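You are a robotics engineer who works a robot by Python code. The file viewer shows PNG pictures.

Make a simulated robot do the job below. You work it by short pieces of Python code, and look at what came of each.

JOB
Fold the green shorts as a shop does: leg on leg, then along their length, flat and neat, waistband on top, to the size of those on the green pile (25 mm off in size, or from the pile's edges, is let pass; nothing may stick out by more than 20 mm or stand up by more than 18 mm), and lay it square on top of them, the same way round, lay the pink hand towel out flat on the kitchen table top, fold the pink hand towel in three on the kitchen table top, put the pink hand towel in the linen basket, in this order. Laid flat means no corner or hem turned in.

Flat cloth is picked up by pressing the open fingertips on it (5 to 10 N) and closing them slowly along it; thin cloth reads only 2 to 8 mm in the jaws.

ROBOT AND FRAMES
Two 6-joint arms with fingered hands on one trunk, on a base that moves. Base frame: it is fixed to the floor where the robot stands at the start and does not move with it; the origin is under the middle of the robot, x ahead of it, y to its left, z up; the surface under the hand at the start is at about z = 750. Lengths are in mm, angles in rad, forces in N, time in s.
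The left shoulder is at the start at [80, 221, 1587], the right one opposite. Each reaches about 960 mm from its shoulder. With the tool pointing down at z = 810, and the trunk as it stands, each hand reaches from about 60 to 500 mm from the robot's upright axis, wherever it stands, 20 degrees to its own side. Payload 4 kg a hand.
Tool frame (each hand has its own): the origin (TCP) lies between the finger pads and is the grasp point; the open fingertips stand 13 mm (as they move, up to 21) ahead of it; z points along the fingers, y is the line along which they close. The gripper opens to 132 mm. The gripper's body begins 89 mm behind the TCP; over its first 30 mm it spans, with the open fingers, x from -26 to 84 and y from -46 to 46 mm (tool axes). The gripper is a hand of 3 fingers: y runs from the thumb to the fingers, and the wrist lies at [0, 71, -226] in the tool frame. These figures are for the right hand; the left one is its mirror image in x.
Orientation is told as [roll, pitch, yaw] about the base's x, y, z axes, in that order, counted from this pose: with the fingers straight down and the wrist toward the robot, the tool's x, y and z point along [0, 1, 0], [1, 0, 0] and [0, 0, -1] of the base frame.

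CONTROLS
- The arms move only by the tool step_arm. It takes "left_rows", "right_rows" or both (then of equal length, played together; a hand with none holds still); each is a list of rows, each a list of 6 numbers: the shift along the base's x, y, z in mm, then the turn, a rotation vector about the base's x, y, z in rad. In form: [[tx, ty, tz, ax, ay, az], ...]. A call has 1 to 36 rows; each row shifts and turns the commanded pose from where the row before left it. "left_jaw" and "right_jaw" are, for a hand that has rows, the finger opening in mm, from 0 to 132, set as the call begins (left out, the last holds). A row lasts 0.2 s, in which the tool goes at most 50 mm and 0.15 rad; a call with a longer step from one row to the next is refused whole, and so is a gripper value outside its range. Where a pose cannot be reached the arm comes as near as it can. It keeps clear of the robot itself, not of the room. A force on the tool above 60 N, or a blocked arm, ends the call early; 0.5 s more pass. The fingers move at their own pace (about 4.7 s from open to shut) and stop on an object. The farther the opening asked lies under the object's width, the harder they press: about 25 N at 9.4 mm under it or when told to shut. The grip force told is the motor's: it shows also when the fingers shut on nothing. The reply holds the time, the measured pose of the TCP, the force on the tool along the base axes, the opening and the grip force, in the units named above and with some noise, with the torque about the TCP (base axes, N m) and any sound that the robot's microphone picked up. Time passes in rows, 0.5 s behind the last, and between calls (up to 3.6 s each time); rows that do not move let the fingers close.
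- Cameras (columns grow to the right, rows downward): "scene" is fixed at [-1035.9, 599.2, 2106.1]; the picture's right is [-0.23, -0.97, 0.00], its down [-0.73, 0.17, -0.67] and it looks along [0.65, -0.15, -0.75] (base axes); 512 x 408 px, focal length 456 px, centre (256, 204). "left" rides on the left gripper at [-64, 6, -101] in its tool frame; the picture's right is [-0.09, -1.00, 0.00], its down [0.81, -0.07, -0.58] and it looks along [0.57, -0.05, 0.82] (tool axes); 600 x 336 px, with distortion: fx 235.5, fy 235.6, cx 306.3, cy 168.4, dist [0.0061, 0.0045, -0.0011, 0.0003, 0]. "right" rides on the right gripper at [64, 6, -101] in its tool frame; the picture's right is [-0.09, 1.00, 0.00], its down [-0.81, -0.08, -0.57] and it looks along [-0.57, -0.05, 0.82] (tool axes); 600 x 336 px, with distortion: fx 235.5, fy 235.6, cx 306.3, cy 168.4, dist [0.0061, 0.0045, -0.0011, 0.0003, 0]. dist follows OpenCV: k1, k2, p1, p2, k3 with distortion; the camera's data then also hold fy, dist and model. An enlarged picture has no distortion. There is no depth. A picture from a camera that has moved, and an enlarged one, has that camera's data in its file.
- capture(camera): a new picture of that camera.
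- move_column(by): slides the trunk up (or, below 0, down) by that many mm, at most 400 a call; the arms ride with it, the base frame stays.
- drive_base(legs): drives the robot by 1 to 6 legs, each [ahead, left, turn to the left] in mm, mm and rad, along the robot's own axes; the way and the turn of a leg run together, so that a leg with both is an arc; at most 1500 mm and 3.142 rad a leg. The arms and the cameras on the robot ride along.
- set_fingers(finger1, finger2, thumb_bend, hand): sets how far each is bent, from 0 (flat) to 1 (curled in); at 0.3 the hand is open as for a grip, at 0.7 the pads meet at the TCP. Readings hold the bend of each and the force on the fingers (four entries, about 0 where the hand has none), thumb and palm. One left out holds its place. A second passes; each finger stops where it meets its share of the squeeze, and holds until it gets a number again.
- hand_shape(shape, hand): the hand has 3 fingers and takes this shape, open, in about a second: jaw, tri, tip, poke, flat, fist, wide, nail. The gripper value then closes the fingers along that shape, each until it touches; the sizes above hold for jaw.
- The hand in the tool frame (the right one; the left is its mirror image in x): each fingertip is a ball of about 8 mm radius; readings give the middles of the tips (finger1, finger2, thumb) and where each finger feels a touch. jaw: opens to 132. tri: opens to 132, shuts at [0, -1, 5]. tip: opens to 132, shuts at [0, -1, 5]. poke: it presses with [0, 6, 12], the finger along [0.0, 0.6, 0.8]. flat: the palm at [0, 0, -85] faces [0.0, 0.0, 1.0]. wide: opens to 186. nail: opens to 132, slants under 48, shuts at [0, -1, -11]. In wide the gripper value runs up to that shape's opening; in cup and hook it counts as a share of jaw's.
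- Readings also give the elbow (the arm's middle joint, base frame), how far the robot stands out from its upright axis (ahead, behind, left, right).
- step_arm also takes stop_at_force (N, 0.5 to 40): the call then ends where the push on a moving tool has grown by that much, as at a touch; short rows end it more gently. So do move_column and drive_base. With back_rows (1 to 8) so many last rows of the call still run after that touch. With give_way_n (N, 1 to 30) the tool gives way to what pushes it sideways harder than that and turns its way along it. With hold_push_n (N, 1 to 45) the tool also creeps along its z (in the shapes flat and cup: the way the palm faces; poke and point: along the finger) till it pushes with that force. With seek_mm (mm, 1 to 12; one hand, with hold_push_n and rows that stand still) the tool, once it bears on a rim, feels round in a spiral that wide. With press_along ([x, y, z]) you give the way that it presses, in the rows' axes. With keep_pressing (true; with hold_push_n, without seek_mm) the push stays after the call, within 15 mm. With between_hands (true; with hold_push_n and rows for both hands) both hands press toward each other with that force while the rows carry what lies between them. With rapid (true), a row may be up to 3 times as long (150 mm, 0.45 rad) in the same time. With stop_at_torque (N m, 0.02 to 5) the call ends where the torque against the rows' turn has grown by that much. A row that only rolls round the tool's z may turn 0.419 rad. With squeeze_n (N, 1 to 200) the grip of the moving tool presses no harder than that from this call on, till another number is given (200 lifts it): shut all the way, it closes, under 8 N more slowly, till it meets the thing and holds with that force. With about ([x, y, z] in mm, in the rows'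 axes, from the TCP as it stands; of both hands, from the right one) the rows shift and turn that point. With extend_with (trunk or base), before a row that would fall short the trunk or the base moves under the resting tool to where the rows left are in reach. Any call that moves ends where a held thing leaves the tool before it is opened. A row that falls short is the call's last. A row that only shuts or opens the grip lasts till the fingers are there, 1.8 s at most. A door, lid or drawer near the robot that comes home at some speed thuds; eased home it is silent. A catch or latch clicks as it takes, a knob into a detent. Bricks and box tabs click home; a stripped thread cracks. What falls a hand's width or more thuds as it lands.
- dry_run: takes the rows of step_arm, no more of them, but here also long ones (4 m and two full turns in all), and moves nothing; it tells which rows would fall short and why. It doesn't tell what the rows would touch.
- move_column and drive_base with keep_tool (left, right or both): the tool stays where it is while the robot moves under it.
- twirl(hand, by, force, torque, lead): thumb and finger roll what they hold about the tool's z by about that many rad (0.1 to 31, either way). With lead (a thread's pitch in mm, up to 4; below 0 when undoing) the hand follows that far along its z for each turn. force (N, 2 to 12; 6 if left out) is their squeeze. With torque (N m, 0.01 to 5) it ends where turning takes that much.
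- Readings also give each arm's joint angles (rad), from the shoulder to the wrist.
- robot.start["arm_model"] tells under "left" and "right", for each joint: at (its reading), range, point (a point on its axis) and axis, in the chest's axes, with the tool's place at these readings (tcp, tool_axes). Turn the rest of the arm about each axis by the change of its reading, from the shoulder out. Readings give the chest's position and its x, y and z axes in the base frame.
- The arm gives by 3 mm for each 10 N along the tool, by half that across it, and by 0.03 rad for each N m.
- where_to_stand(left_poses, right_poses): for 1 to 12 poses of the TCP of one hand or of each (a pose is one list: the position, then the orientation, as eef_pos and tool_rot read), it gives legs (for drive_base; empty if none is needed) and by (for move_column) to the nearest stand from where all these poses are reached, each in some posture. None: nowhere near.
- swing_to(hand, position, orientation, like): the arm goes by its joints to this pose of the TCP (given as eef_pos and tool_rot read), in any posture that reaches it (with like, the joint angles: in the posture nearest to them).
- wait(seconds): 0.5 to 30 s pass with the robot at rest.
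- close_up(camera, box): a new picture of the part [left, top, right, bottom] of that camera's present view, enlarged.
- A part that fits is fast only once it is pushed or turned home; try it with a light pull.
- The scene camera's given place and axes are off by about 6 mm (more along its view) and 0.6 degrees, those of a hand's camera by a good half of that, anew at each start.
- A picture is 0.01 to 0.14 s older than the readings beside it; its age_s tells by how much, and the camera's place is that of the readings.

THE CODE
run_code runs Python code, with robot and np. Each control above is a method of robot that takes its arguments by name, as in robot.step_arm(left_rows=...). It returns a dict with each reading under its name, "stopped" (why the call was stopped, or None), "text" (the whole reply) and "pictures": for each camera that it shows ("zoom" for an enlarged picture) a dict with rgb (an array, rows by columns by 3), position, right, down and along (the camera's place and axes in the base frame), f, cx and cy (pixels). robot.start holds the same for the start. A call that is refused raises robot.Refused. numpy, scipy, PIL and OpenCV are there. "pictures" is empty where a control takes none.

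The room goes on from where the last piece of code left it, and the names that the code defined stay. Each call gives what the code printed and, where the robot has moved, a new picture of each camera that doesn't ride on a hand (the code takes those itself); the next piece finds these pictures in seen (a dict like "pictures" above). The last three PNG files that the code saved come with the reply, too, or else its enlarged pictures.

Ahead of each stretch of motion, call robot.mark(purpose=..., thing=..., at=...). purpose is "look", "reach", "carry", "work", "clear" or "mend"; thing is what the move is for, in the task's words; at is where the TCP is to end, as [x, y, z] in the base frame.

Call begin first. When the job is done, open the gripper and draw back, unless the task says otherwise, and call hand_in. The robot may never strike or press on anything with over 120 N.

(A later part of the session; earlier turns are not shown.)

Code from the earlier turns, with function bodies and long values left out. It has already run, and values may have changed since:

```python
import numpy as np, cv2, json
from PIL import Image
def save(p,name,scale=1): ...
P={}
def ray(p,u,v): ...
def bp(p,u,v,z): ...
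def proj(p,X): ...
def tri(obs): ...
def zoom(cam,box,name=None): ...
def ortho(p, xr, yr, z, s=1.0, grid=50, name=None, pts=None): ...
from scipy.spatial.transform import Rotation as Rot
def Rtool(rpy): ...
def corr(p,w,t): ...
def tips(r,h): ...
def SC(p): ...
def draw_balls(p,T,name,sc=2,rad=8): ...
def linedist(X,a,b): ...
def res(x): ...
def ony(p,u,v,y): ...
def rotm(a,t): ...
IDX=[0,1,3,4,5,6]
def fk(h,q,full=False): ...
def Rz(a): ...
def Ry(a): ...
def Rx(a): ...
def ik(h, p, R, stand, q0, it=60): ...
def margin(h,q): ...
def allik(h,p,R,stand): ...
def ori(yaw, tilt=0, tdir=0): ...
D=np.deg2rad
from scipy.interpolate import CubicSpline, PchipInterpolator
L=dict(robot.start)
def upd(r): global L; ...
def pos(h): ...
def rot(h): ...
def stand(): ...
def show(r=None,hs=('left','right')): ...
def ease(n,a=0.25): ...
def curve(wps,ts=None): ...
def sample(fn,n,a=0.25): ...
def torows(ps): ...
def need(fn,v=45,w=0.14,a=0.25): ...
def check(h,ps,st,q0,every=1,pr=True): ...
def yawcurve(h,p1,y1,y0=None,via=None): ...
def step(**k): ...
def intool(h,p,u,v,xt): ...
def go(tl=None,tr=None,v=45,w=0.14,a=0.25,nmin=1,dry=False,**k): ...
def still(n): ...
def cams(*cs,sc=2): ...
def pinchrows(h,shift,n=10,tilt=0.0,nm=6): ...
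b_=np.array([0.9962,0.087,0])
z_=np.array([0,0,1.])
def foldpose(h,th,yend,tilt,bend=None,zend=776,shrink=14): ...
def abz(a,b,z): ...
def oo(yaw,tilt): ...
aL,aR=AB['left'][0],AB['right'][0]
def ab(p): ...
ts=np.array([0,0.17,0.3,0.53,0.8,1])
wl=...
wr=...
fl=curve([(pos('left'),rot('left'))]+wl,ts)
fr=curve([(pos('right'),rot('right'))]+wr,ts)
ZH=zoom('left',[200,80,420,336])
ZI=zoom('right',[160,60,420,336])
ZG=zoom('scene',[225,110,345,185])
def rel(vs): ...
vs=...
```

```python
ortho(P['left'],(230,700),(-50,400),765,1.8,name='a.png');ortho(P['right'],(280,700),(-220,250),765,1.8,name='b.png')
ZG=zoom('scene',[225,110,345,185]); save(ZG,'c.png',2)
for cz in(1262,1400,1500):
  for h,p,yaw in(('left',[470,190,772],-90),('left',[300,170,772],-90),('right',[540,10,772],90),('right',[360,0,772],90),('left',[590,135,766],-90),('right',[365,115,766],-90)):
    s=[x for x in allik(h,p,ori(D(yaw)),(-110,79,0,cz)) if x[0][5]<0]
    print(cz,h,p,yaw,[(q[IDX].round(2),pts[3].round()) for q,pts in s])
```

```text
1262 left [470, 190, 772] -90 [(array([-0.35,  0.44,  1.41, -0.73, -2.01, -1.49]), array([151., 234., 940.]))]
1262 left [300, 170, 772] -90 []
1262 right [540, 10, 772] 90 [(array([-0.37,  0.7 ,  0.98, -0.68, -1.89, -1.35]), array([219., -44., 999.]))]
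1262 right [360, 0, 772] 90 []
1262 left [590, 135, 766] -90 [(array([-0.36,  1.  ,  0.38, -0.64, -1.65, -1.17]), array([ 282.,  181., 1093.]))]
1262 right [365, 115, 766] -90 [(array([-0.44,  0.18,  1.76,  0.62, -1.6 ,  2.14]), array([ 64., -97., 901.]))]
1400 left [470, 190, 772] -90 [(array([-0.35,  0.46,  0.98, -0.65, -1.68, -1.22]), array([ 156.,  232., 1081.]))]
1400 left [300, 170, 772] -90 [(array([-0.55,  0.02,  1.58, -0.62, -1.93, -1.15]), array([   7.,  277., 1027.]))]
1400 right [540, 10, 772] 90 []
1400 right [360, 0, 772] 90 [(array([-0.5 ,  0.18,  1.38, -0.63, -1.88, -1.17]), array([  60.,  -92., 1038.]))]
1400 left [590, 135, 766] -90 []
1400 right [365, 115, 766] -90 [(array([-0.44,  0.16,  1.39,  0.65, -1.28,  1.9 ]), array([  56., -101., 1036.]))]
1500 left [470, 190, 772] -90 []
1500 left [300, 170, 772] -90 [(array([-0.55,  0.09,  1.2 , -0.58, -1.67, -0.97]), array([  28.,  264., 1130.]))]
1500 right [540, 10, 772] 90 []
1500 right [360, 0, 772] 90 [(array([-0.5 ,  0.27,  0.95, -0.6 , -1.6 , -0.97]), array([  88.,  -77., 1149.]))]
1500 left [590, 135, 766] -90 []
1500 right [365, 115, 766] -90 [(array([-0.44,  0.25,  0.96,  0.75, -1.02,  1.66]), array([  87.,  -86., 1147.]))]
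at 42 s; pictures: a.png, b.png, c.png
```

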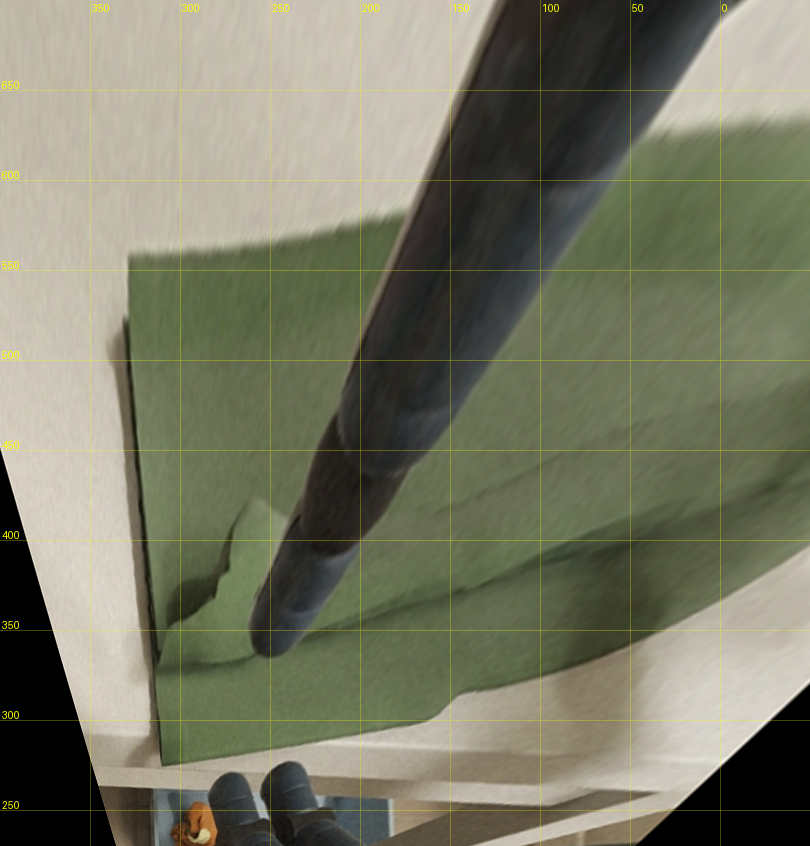

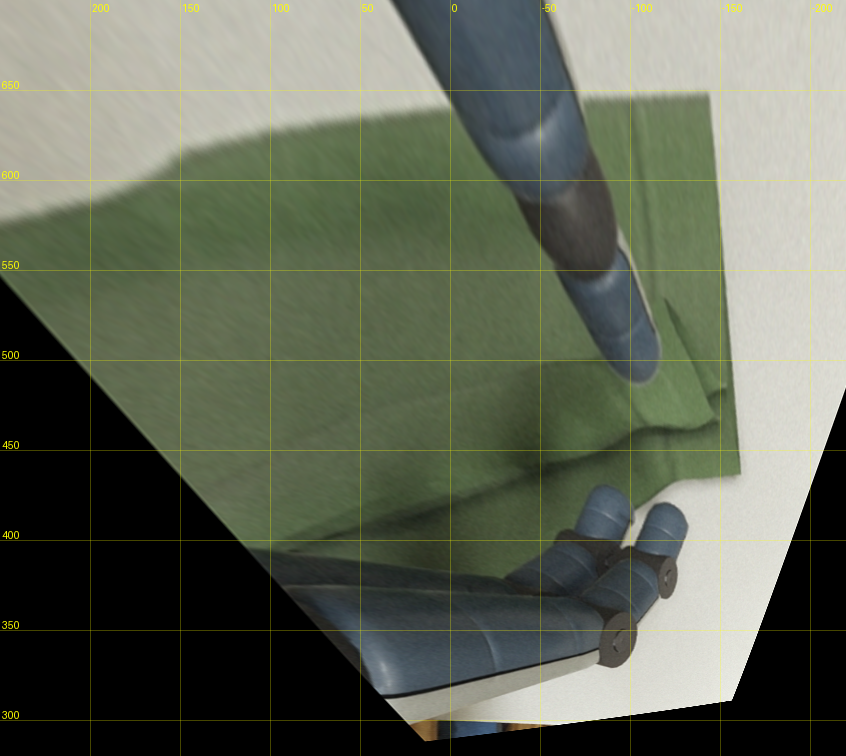

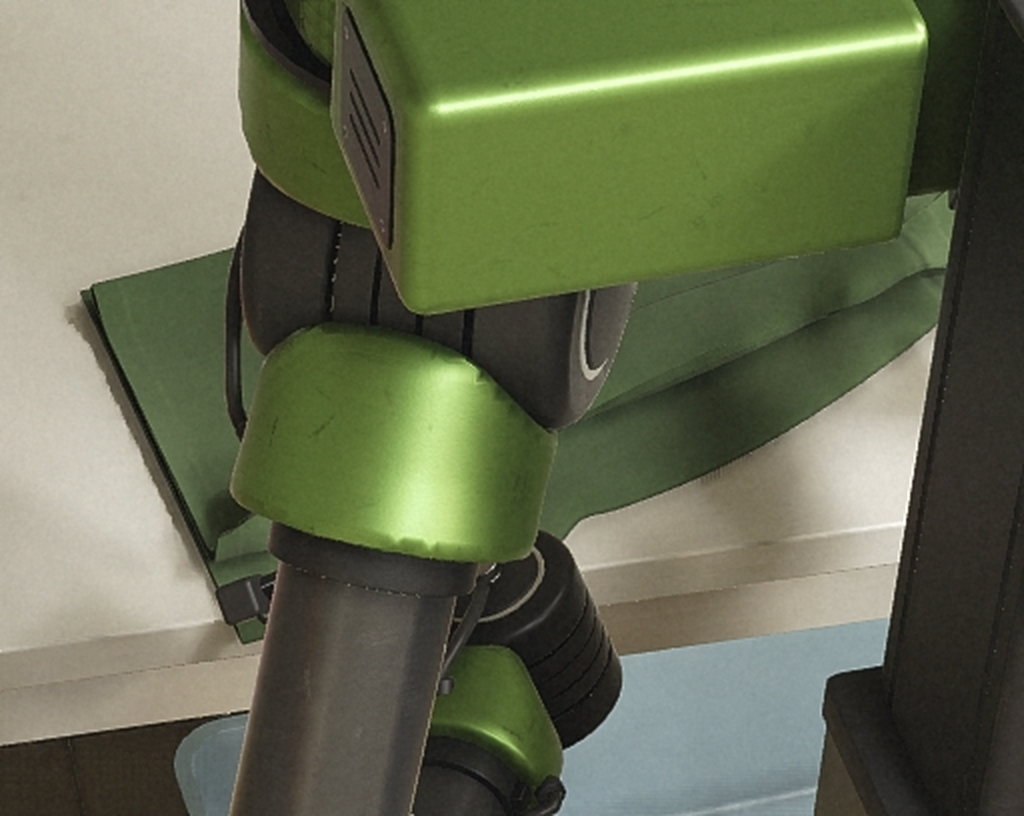

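```python
def ycurve(h,keys,ts):
    # keys: (pos, yaw deg, tilt deg, tilt azimuth deg); the start is the present pose
    K=np.array([np.r_[k[0],k[1],k[2]*np.cos(D(k[3])),k[2]*np.sin(D(k[3]))] for k in keys],float)
    f=PchipInterpolator(ts,K)
    def g(s):
        v=f(s); return v[:3],ori(D(v[3]),D(np.hypot(v[4],v[5])),np.arctan2(v[5],v[4]))
    return g
def fromnow(h,g):
    p0,R_0=g(0); dp=pos(h)-p0; E=Rot.from_matrix(rot(h)@R_0.T).as_rotvec()
    return lambda s:(g(s)[0]+dp*(1-s),Rot.from_rotvec(E*(1-s)).as_matrix()@g(s)[1])
CZ=1400; up=CZ-stand()[3]; st=(-109.9,78.9,-0.002,CZ)
gl=ycurve('left',[(pos('left')+[0,0,up],-168,38,12),([400,235,880],-115,15,0),([447,214,815],-76,0,0)],[0,0.55,1])
gr=ycurve('right',[(pos('right')+[0,0,up],165,35,-15),([480,-90,900],65,20,0),([505,-55,850],-15,14,0),([516,-22,815],-76,0,0)],[0,0.4,0.73,1])
n=max(need(gl,w=0.147,a=0.1),need(gr,w=0.147,a=0.1)); print(n)
ql,_=check('left',sample(gl,n,0.1),st,L['left_joint angles'],5); qr,_=check('right',sample(gr,n,0.1),st,L['right_joint angles'],4)
sw=np.array([-0.958,-0.286,0])
check('left',[(np.array([447,214,771])+sw*d,ori(D(-76))) for d in(0,75,150)],st,ql);check('right',[(np.array([516,-22,771])+sw*d,ori(D(-76))) for d in(0,75,150)],st,qr)
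```

```text
35
left 0 [255. 278. 955.] err 0.1 0.0 q [-0.57 -0.76  2.4  -1.21 -0.83 -1.87] elb [-224.  425. 1102.] wr [  65.  238. 1089.]
left 5 [293. 268. 940.] err 0.0 0.0 q [-0.48 -0.58  2.34 -1.02 -0.95 -1.93] elb [-185.  381. 1066.] wr [ 119.  221. 1093.]
left 10 [340. 255. 919.] err 0.0 0.0 q [-0.41 -0.36  2.21 -0.88 -1.17 -1.9 ] elb [-118.  338. 1036.] wr [ 192.  202. 1096.]
left 15 [377. 243. 898.] err 0.0 0.0 q [-0.37 -0.16  2.05 -0.81 -1.39 -1.79] elb [ -52.  308. 1024.] wr [ 261.  184. 1095.]
left 20 [404. 233. 876.] err 0.0 0.0 q [-0.35  0.    1.86 -0.78 -1.59 -1.65] elb [   6.  286. 1026.] wr [ 323.  168. 1089.]
left 25 [425. 225. 854.] err 0.0 0.0 q [-0.34  0.15  1.64 -0.75 -1.75 -1.49] elb [  58.  269. 1036.] wr [ 381.  155. 1076.]
left 30 [441. 218. 832.] err 0.0 0.0 q [-0.32  0.29  1.4  -0.69 -1.87 -1.3 ] elb [ 106.  255. 1053.] wr [ 433.  148. 1057.]
left 35 [447. 214. 815.] err 0.0 0.0 q [-0.3   0.38  1.22 -0.63 -1.94 -1.15] elb [ 137.  248. 1068.] wr [ 464.  145. 1041.]
right 0 [ 408. -126.  954.] err 0.0 0.0 q [-0.25 -0.29  2.17 -0.75 -0.76 -2.41] elb [-101. -159. 1030.] wr [ 227.  -78. 1099.]
right 4 [ 426. -119.  944.] err 0.0 0.0 q [-0.28 -0.17  2.08 -0.86 -1.03 -2.05] elb [ -57. -149. 1024.] wr [ 264.  -56. 1104.]
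right 8 [ 452. -108.  927.] err 0.0 0.0 q [-0.29  0.02  1.92 -0.87 -1.45 -1.65] elb [  11. -129. 1026.] wr [ 329.  -34. 1115.]
right 12 [471. -97. 910.] err 0.0 0.0 q [-0.27  0.2   1.73 -0.76 -1.8  -1.26] elb [  74. -113. 1040.] wr [ 397.  -25. 1122.]
right 16 [485. -85. 892.] err 12.5 0.055 q [-0.23  0.34  1.52 -0.55 -2.01 -0.8 ] elb [ 124. -106. 1059.] wr [ 454.  -29. 1120.]
right 17 [488. -82. 887.] err 22.9 0.1 q [-0.22  0.36  1.47 -0.48 -2.01 -0.67] elb [ 133. -105. 1064.] wr [ 465.  -32. 1118.]
right 18 [491. -78. 883.] err 31.1 0.134 q [-0.21  0.39  1.43 -0.39 -2.01 -0.53] elb [ 142. -105. 1068.] wr [ 475.  -36. 1117.]
right 19 [493. -75. 878.] err 36.9 0.158 q [-0.2   0.41  1.39 -0.3  -2.01 -0.38] elb [ 149. -106. 1072.] wr [ 484.  -40. 1114.]
right 20 [496. -72. 873.] err 39.9 0.169 q [-0.18  0.43  1.35 -0.21 -2.01 -0.24] elb [ 156. -107. 1075.] wr [ 492.  -45. 1111.]
right 21 [498. -68. 868.] err 39.9 0.169 q [-0.17  0.45  1.32 -0.11 -2.01 -0.09] elb [ 161. -109. 1079.] wr [ 499.  -51. 1107.]
right 22 [500. -65. 863.] err 37.2 0.157 q [-0.16  0.46  1.28 -0.01 -2.01  0.05] elb [ 166. -111. 1081.] wr [ 505.  -57. 1102.]
right 23 [502. -62. 859.] err 32.0 0.136 q [-0.15  0.47  1.25  0.08 -2.01  0.19] elb [ 170. -113. 1083.] wr [ 510.  -63. 1097.]
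right 24 [503. -58. 854.] err 24.8 0.106 q [-0.14  0.48  1.22  0.17 -2.01  0.32] elb [ 173. -114. 1085.] wr [ 514.  -69. 1091.]
right 25 [505. -55. 850.] err 16.3 0.07 q [-0.13  0.49  1.19  0.26 -2.01  0.45] elb [ 175. -116. 1087.] wr [ 517.  -74. 1086.]
right 26 [507. -51. 845.] err 6.7 0.029 q [-0.12  0.49  1.16  0.33 -2.01  0.57] elb [ 178. -118. 1088.] wr [ 520.  -79. 1080.]
right 28 [510. -44. 837.] err 0.0 0.0 q [-0.1   0.51  1.1   0.47 -1.94  0.81] elb [ 183. -120. 1092.] wr [ 525.  -86. 1069.]
right 32 [515. -29. 821.] err 0.0 0.0 q [-0.09  0.54  0.99  0.65 -1.72  1.24] elb [ 192. -122. 1098.] wr [ 531.  -93. 1048.]
right 35 [516. -22. 815.] err 0.0 0.0 q [-0.09  0.55  0.95  0.69 -1.62  1.41] elb [ 196. -121. 1101.] wr [ 533.  -91. 1041.]
left 0 [447. 214. 771.] err 0.1 0.0 q [-0.3   0.41  1.05 -0.6  -1.82 -1.07] elb [ 143.  245. 1071.] wr [464. 145. 997.]
left 1 [375. 193. 771.] err 0.0 0.0 q [-0.39  0.22  1.33 -0.58 -1.94 -1.04] elb [  77.  255. 1043.] wr [392. 124. 997.]
left 2 [303. 171. 771.] err 7.9 0.035 q [-0.51  0.06  1.53 -0.55 -2.01 -0.95] elb [  22.  270. 1029.] wr [320. 102. 997.]
right 0 [516. -22. 771.] err 0.0 0.0 q [-0.09  0.6   0.73  0.69 -1.49  1.3 ] elb [ 211. -120. 1113.] wr [533. -91. 997.]
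right 1 [444. -43. 771.] err 0.0 0.0 q [-0.06  0.32  1.18  0.68 -1.64  1.39] elb [ 123. -133. 1057.] wr [ 461. -112.  997.]
right 2 [372. -65. 771.] err 0.0 0.0 q [-0.02  0.11  1.47  0.68 -1.72  1.4 ] elb [  47. -140. 1032.] wr [ 389. -134.  997.]
at 42 s; pictures: none, as the robot has not moved
```

```python
CZ=1415; up=CZ-stand()[3]; st=(-109.9,78.9,-0.002,CZ)
def mk(dz):
    gl=ycurve('left',[(pos('left')+[0,0,dz],-168,38,12),([400,235,870],-118,15,0),([449,214,815],-80,0,0)],[0,0.55,1])
    gr=ycurve('right',[(pos('right')+[0,0,dz],165,35,-15),([500,-90,870],62,28,0),([525,-55,825],-18,20,0),([518,-22,810],-76,0,0)],[0,0.41,0.745,1])
    return gl,gr
gl,gr=mk(up)
n=max(need(gl,w=0.149,a=0.08),need(gr,w=0.149,a=0.08)); print(n)
ql,w1=check('left',sample(gl,n,0.08),st,L['left_joint angles'],50); qr,w2=check('right',sample(gr,n,0.08),st,L['right_joint angles'],50)
if max(w1,w2)<3 and n<=36:
    robot.mark(purpose='mend',thing='green shorts',at=[449,214,771])
    upd(robot.move_column(by=float(up))); show()
    gl,gr=mk(0)
    go(fromnow('left',gl),fromnow('right',gr),w=0.149,a=0.08,left_jaw=110,right_jaw=110); show(); cams()
    ortho(P['left'],(250,700),(-50,400),764,1.8,name='a.png');ortho(P['right'],(250,700),(-220,250),764,1.8,name='b.png')
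    Image.fromarray(np.vstack([P['left']['rgb'],P['right']['rgb']]).astype(np.uint8)).resize((900,1008)).save('c.png')
```

```text
34
left 0 [255. 278. 970.] err 0.1 0.0 q [-0.57 -0.76  2.4  -1.21 -0.83 -1.87] elb [-224.  425. 1117.] wr [  65.  238. 1104.]
left 34 [449. 214. 815.] err 0.0 0.0 q [-0.3   0.38  1.18 -0.64 -1.86 -1.18] elb [ 135.  247. 1082.] wr [ 461.  144. 1041.]
right 0 [ 408. -126.  969.] err 0.0 0.0 q [-0.25 -0.29  2.17 -0.75 -0.76 -2.41] elb [-101. -159. 1045.] wr [ 227.  -78. 1114.]
right 34 [518. -22. 810.] err 0.1 0.0 q [-0.09  0.58  0.85  0.69 -1.56  1.36] elb [ 203. -121. 1122.] wr [ 535.  -91. 1036.]
t 45.0 stopped None stand [-109.9     78.9     -0.002 1415.   ]
  left [255.4 278.  969.2] [ 0.005  0.656 -2.93 ] F [1.2, -0.2, -1.3] w 27.2 g 0.1 q [-0.58 -0.75  0.    2.4  -1.2  -0.84 -1.88]
  right [ 407.9 -126.1  968.9] [0.    0.611 2.876] F [-1.3, -0.2, 0.8] w 28.6 g 0.1 q [-0.24 -0.29  0.    2.17 -0.74 -0.75 -2.41]
t 53.2 stopped None stand [-109.9     78.9     -0.002 1415.1  ]
  left [448.9 214.4 815.2] [-0.003  0.009 -1.398] F [0.0, -0.6, 0.6] w 110.5 g 0.1 q [-0.31  0.38  0.    1.19 -0.65 -1.88 -1.19]
  right [517.8 -21.9 811.2] [-0.007  0.004 -1.323] F [0.5, 0.0, 1.0] w 110.5 g 0.1 q [-0.09  0.57  0.    0.87  0.69 -1.58  1.37]
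at 53 s; pictures: scene, a.png, b.png, c.png
```

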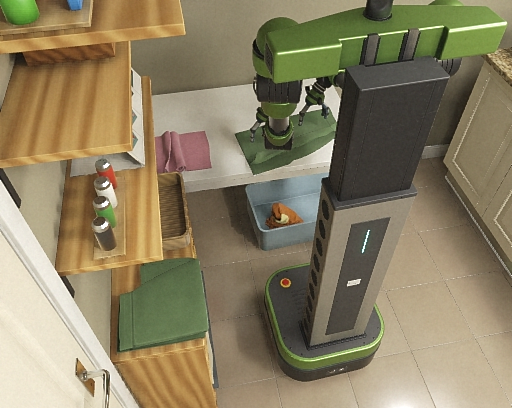

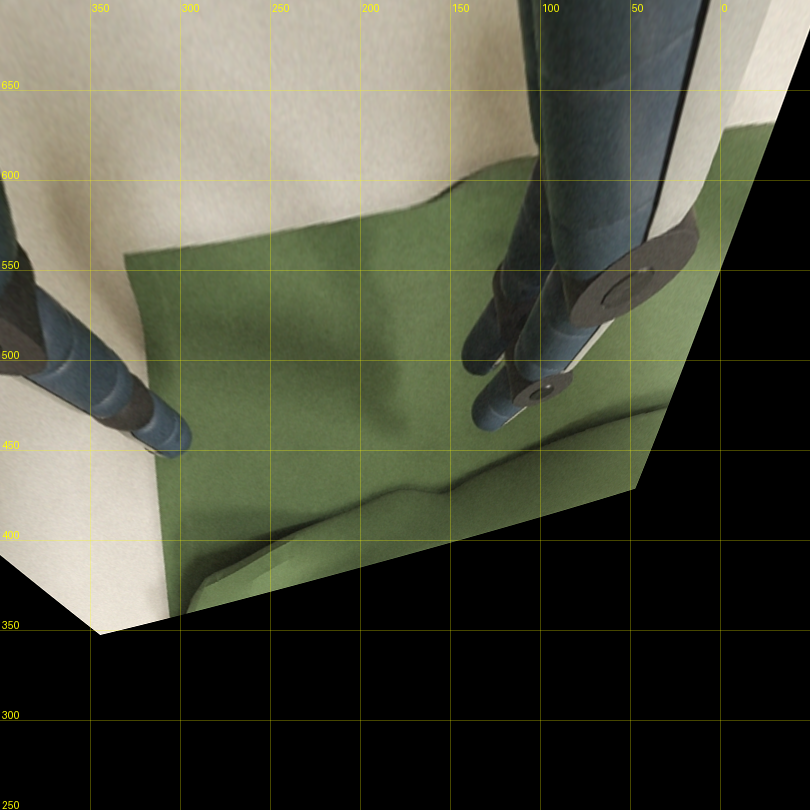

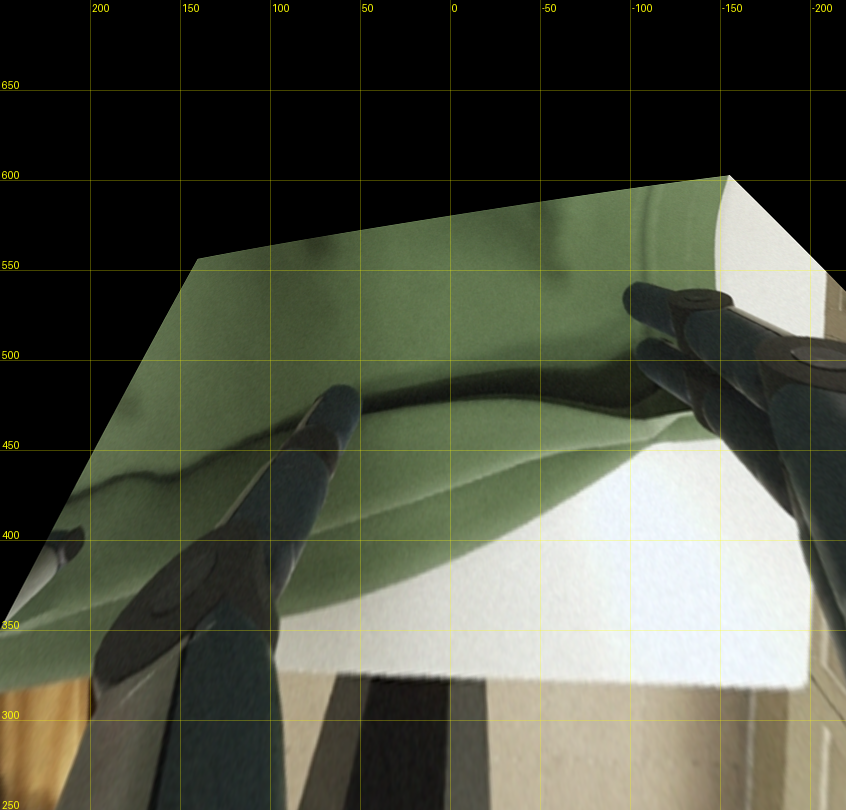

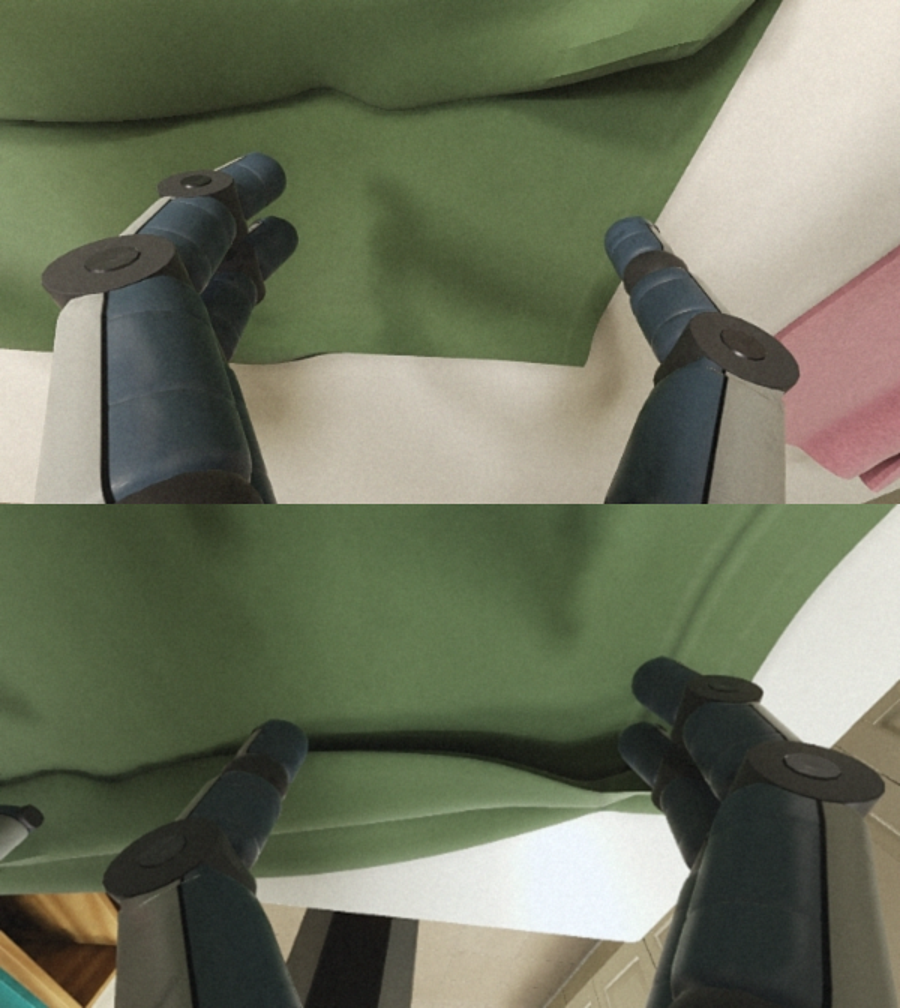

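```python
robot.mark(purpose='mend',thing='green shorts',at=[320,176,780])
go([(np.array([451,214,778]),ori(D(-80)))],[(np.array([521,-21,778]),ori(D(-76)))],v=20)
step(left_rows=still(5),right_rows=still(5),hold_push_n=3); show()
print(L['left_fingertips'],L['right_fingertips'])
```

```text
t 55.6 stopped None stand [-109.9     78.9     -0.002 1415.1  ]
  left [451.3 213.9 774.9] [ 0.    -0.002 -1.398] F [0.5, -0.5, -0.1] w 110.5 g 0.1 q [-0.31  0.4   0.    1.03 -0.62 -1.76 -1.11]
  right [520.9 -21.3 774.6] [ 0.     0.    -1.323] F [0.4, 0.3, 1.0] w 110.5 g 0.1 q [-0.09  0.64  0.    0.65  0.69 -1.45  1.26]
[[-11.7, 62.4, 4.9], [12.0, 62.5, 5.2], [-0.2, -63.9, 4.3]] [[12.3, 63.2, 4.8], [-11.7, 62.2, 5.3], [0.7, -64.2, 5.2]]
at 56 s; pictures: scene
```

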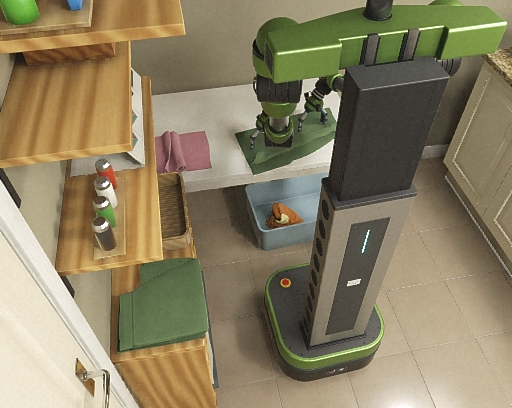

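```python
vs=[sw*3-z_*2.2,sw*7]+[sw*10]*6+[sw*5]
step(left_rows=rel(vs),right_rows=rel(vs)); show(); cams()
ZG=zoom('scene',[225,110,345,185]); save(ZG,'c.png',2)
```

```text
t 58.0 stopped None stand [-109.8     78.9     -0.002 1415.1  ]
  left [378.4 192.1 772.5] [ 0.    -0.002 -1.398] F [0.4, 0.1, 0.0] w 110.5 g 0.0 q [-0.4   0.22  0.    1.3  -0.6  -1.88 -1.07]
  right [448.2 -43.1 773.1] [ 0.     0.    -1.323] F [0.6, 0.3, 0.6] w 110.5 g 0.1 q [-0.06  0.34  0.    1.13  0.68 -1.61  1.35]
at 58 s; pictures: scene, left.png, right.png, c.png
```

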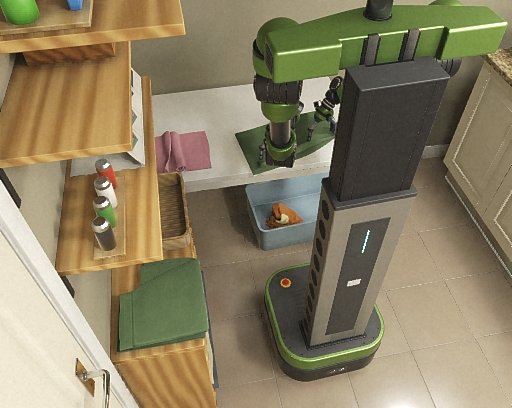

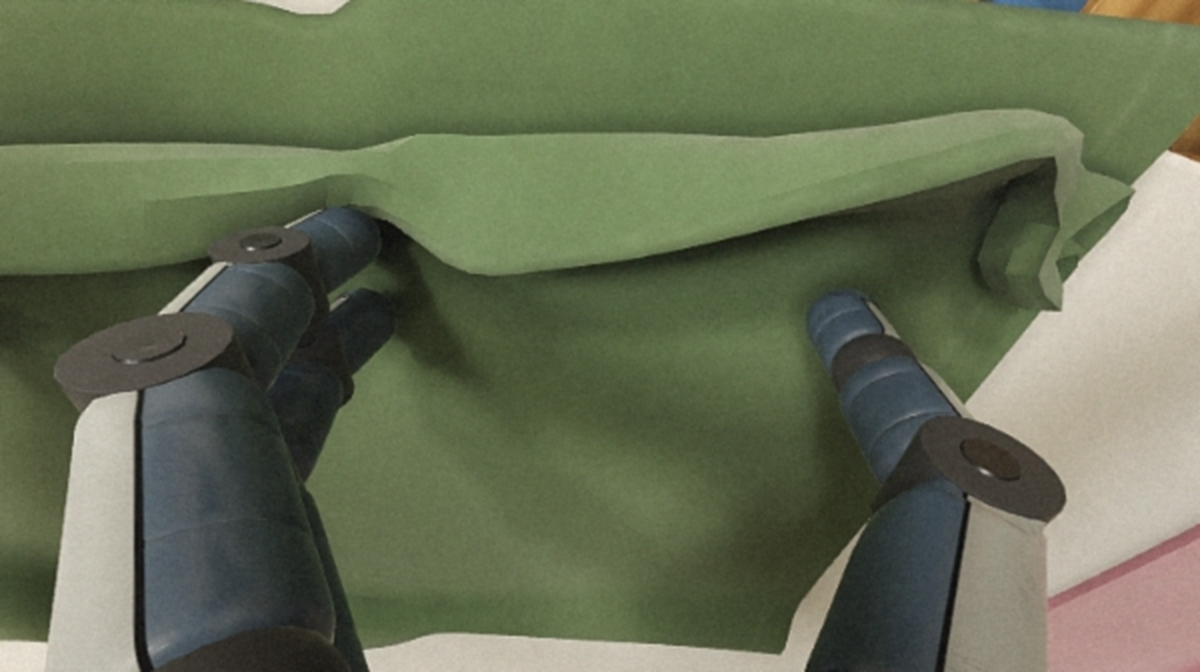

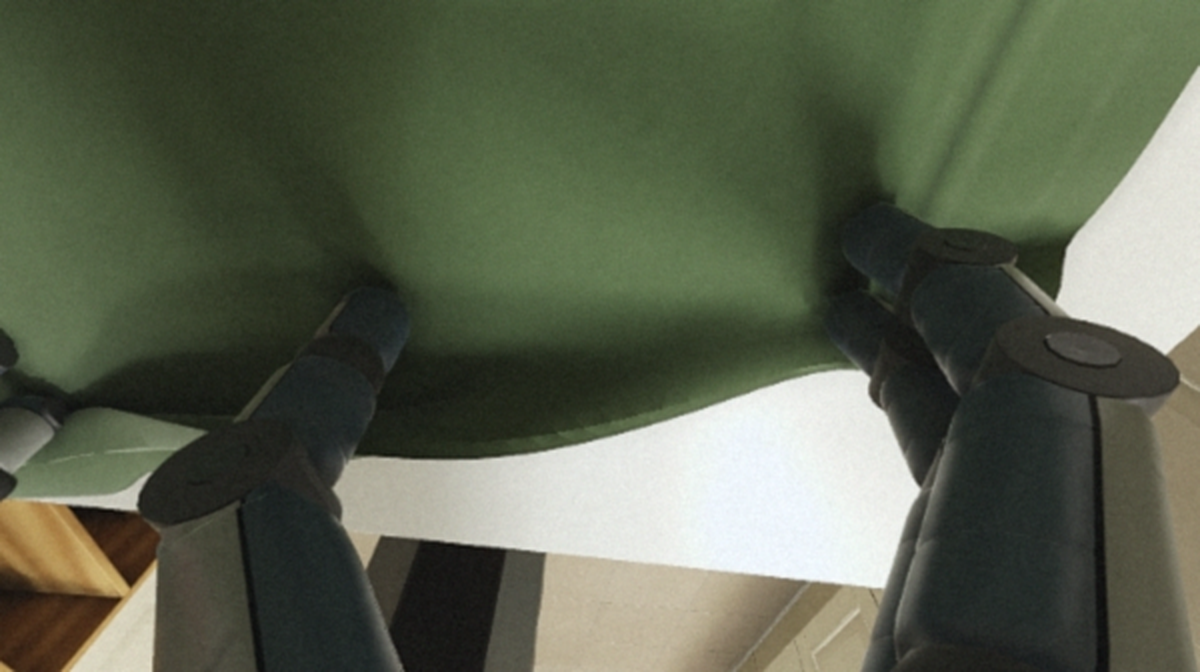

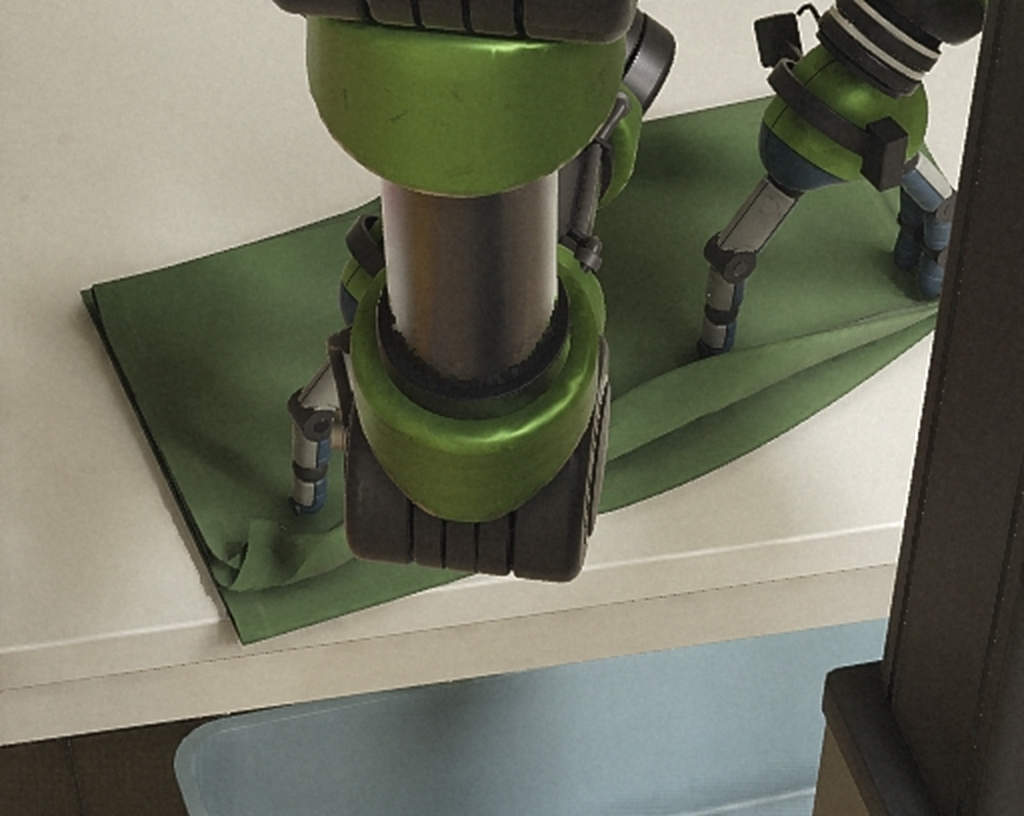

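```python
print(tri([(P['left'],530,154),(SC(ZG),126,260)]), tri([(P['left'],565,95),(SC(ZG),113,293)]))
print([bp(P['left'],u/2,v/2,z).round() for u,v,z in((1060,308,775),(1130,190,762),(990,260,762),(1030,110,785))])
ZH=zoom('left',[450,30,600,180]); save(ZH,'a.png',2)
ZI=zoom('scene',[235,150,275,180]); save(ZI,'b.png',2)
```

```text
(array([345.17422504, 288.9224375 , 780.3684161 ]), [0.4, 0.4]) (array([321.50935401, 306.56798988, 759.15902358]), [2.3, 2.3])
[array([346., 295., 775.]), array([320., 301., 762.]), array([343., 283., 762.]), array([312., 247., 785.])]
at 58 s; pictures: a.png, b.png
```

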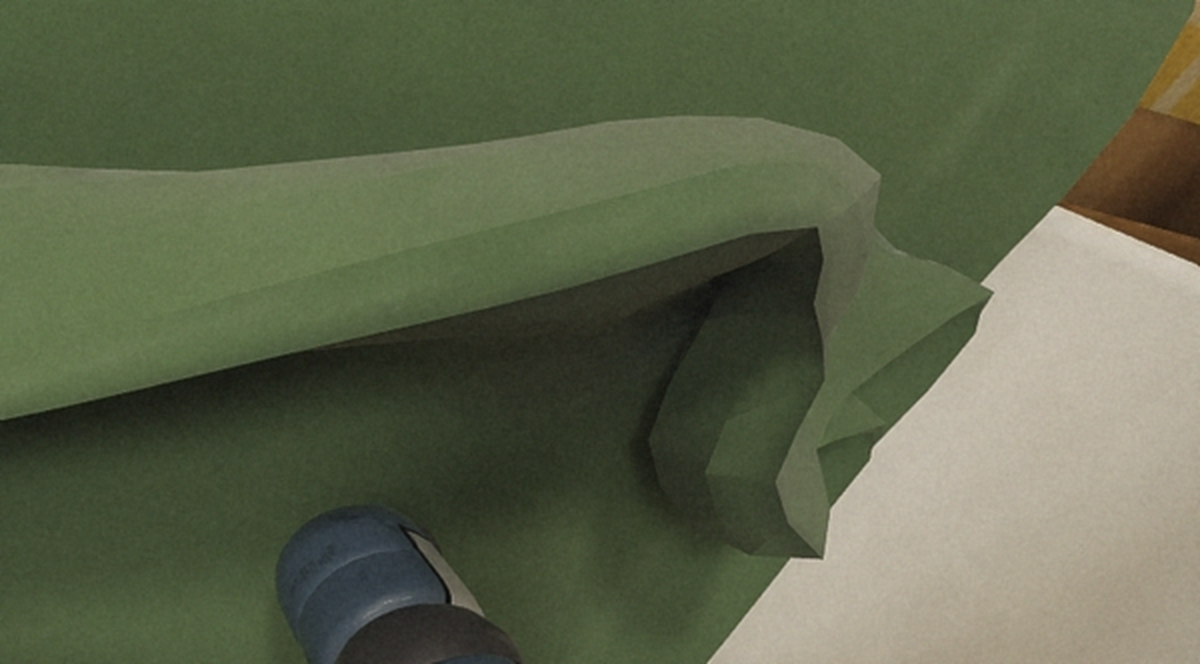

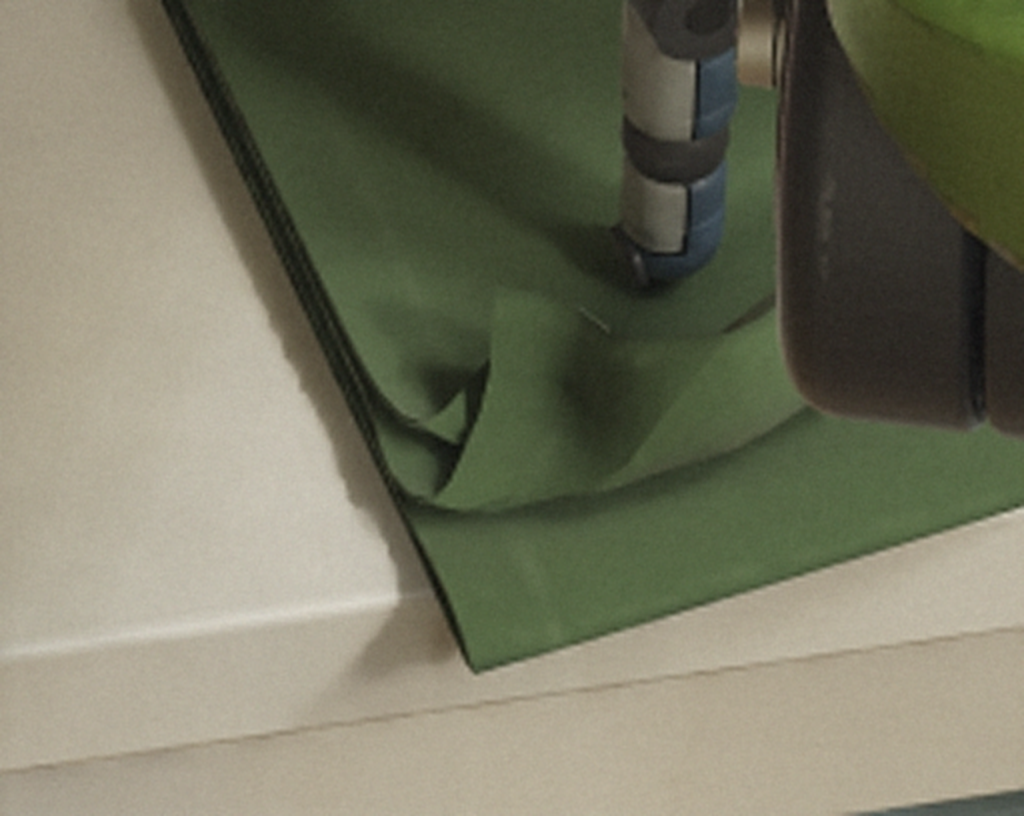

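```python
def thumbpose(x,y,z,yaw): 
    R=ori(D(yaw)); return (np.array([x,y,z])+63.9*R[:,1],R)
wl=[thumbpose(354,274,772.5,-81),thumbpose(325,287,772.5,-84),thumbpose(295,294,773,-87),thumbpose(268,298,779,-90)]
p=pos('right'); R=rot('right')
wr=[(p+sw*22+z_*0.5,R),(p+sw*42+z_*3,R),(p+sw*62+z_*7,R),(p+sw*85+z_*14,R)]
ts=np.array([0,0.24,0.5,0.75,1])
go(curve([(pos('left'),rot('left'))]+wl,ts),curve([(p,R)]+wr,ts),v=11,a=0.15); show(); cams()
ZG=zoom('scene',[225,110,345,185]); save(ZG,'c.png',2)
```

```text
t 61.8 stopped None stand [-109.8     78.9     -0.002 1415.1  ]
  left [267.6 234.4 779. ] [ 0.     0.002 -1.567] F [0.5, -0.6, 0.3] w 110.5 g 0.0 q [-0.43 -0.14  0.    1.72 -0.65 -1.86 -1.23]
  right [366.4 -67.6 787.1] [ 0.     0.    -1.323] F [0.4, 0.4, 0.2] w 110.5 g 0.0 q [-0.01  0.09  0.    1.5   0.69 -1.74  1.4 ]
at 62 s; pictures: scene, left.png, right.png, c.png
```

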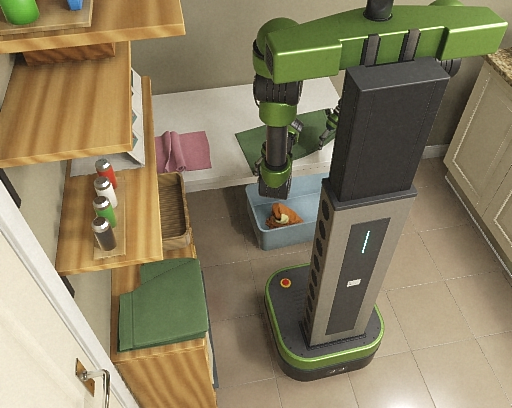

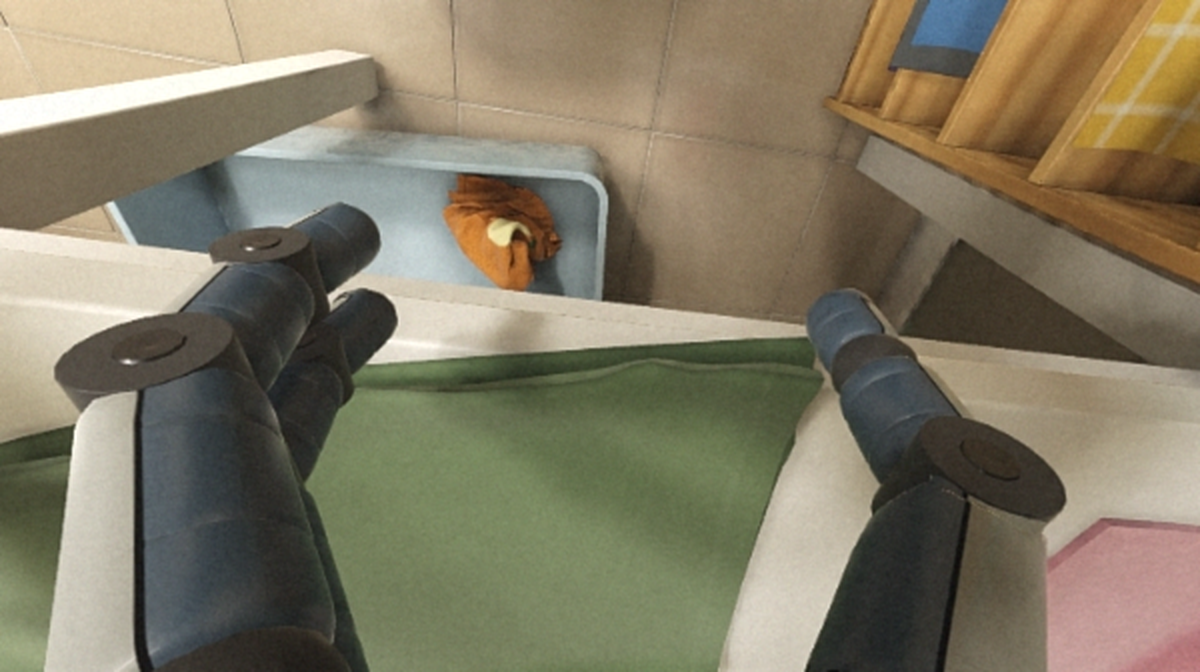

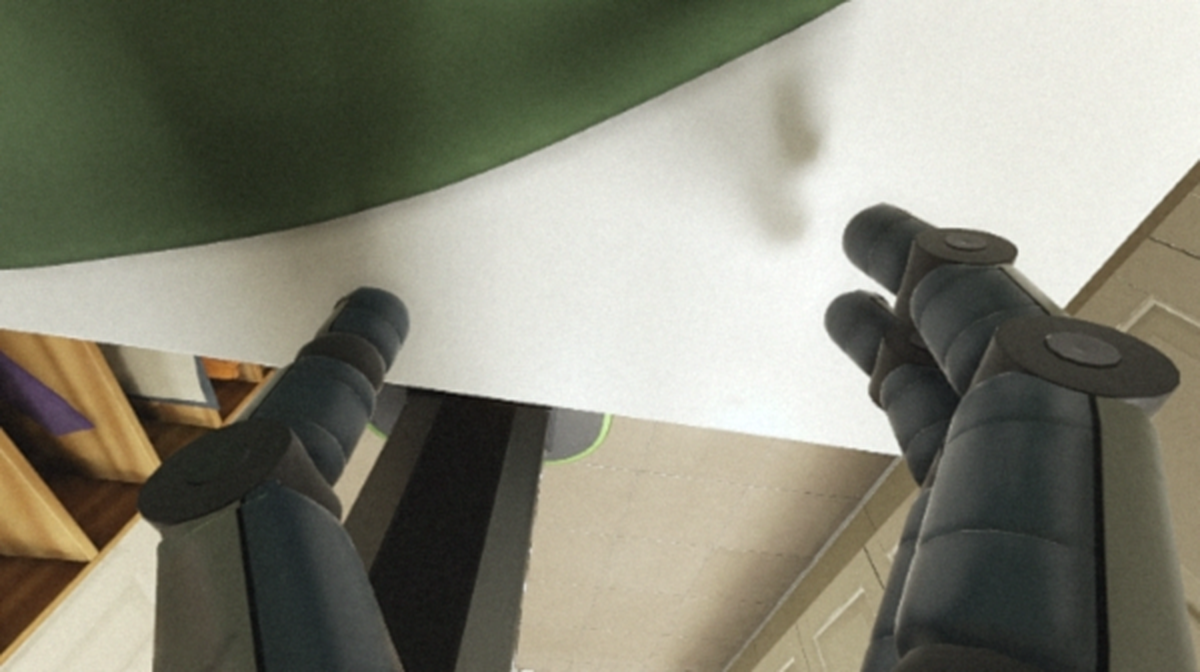

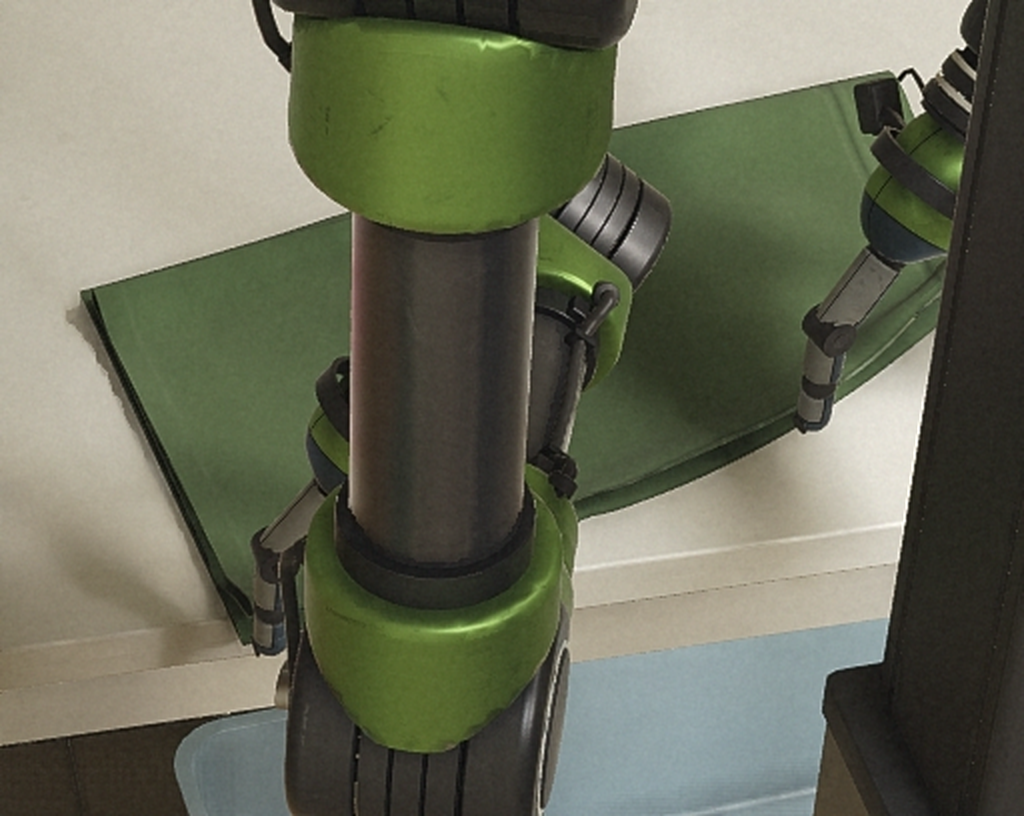

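```python
print('table leg foot',bp(P['left'],188,48,0).round(),bp(P['left'],187,28,0).round(),bp(P['left'],165,25,0).round(),'tub',bp(P['left'],299,73,0).round(),bp(P['left'],175,64,0).round(),'left leg',bp(P['left'],432,84,0).round(),'sideboard',bp(P['left'],412,52,0).round())
YF=-85
GL=abz(-14,-36,770); GR=abz(-14,-250,770); print(GL,GR)
for st in((40,150,0,1400),(20,140,0,1370),(40,150,0,1415),(0,140,0,1350)):
    ql,e,er,pl_=ik('left',GL,ori(D(YF)),st,L['left_joint angles']); qr,e2,er2,pr_=ik('right',GR,ori(D(YF)),st,L['right_joint angles'])
    segs=lambda pts,tcp:[(pts[1],pts[3]),(pts[3],pts[5]),(pts[5],pts[6]),(pts[6],tcp)]
    def mind(A,B):
        t=np.linspace(0,1,20)[:,None]; 
        return np.array([[np.linalg.norm((a0+t*(a1-a0))[:,None]-(b0+t*(b1-b0))[None],axis=2).min() for b0,b1 in B] for a0,a1 in A]).round()
    print(st,round(e,1),round(e2,1),ql[IDX].round(2),qr[IDX].round(2),pl_[3].round(),pr_[3].round(),mind(segs(pl_,GL),segs(pr_,GR)).min())
```

```text
table leg foot [ 368. -152.    0.] [ 309. -144.    0.] [ 308. -212.    0.] tub [410. 224.   0.] [ 423. -206.    0.] left leg [403. 708.   0.] sideboard [307. 599.   0.]
[579.3548 133.9212 770.    ] [366.168  115.3032 770.    ]
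(40, 150, 0, 1400) 0.1 0.1 [-0.58  0.56  0.79 -0.54 -1.8  -0.91] [-0.43 -0.27  1.85  0.67 -1.37  1.85] [ 313.  243. 1105.] [  60.  -97. 1028.] 141.0
(20, 140, 0, 1370) 0.0 0.1 [-0.55  0.58  0.86 -0.57 -1.85 -0.98] [-0.43 -0.22  1.89  0.66 -1.44  1.91] [ 300.  238. 1078.] [ 59. -99. 995.] 130.0
(40, 150, 0, 1415) 0.0 0.1 [-0.58  0.59  0.7  -0.53 -1.74 -0.87] [-0.43 -0.27  1.81  0.67 -1.33  1.82] [ 319.  238. 1126.] [  62.  -96. 1043.] 147.0
(0, 140, 0, 1350) 0.0 0.1 [-0.53  0.63  0.83 -0.58 -1.86 -1.01] [-0.4  -0.17  1.91  0.66 -1.51  1.92] [ 296.  233. 1071.] [ 56. -90. 974.] 125.0
at 62 s; pictures: none, as the robot has not moved
```

```python
robot.mark(purpose='reach',thing='green shorts',at=GL.round().tolist())
go([([280,228,815],ori(D(-92),D(4),0)),([425,165,850],ori(D(-90),D(8),0))],[([366,-55,820],ori(D(-80))),([366,-35,850],ori(D(YF)))],v=35,left_jaw=50,right_jaw=50); show()
r=upd(robot.drive_base(legs=[[143,76,0.0]],keep_tool='right')); show(); cams()
ortho(P['left'],(400,750),(-150,400),760,1.8,name='a.png');ortho(P['right'],(200,500),(-220,330),760,1.8,name='b.png')
Image.fromarray(np.vstack([P['left']['rgb'],P['right']['rgb']]).astype(np.uint8)).resize((900,1008)).save('c.png')
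```

```text
t 64.2 stopped None stand [-109.9     78.9     -0.002 1415.1  ]
  left [425.4 164.5 850.1] [ 0.136 -0.002 -1.574] F [-0.1, -0.8, -1.0] w 50.0 g 0.0 q [-0.45  0.25  0.    1.48 -0.71 -1.87 -1.24]
  right [366.3 -35.1 850.2] [ 0.     0.002 -1.487] F [0.5, -0.2, 0.2] w 49.0 g 0.0 q [-0.09  0.06  0.    1.72  0.71 -1.73  1.7 ]
t 68.2 stopped None stand [  30.     157.5     -0.003 1415.1  ]
  left [567.5 240.9 850.3] [ 0.138 -0.004 -1.573] F [-0.5, 0.1, 0.0] w 50.0 g 0.1 q [-0.45  0.25  0.    1.48 -0.71 -1.87 -1.23]
  right [365.6 -34.2 850.2] [ 0.     0.003 -1.487] F [0.2, 0.4, 0.5] w 49.0 g 0.0 q [ 0.16 -0.31  0.    2.08  0.72 -1.88  1.51]
at 68 s; pictures: scene, a.png, b.png, c.png
```

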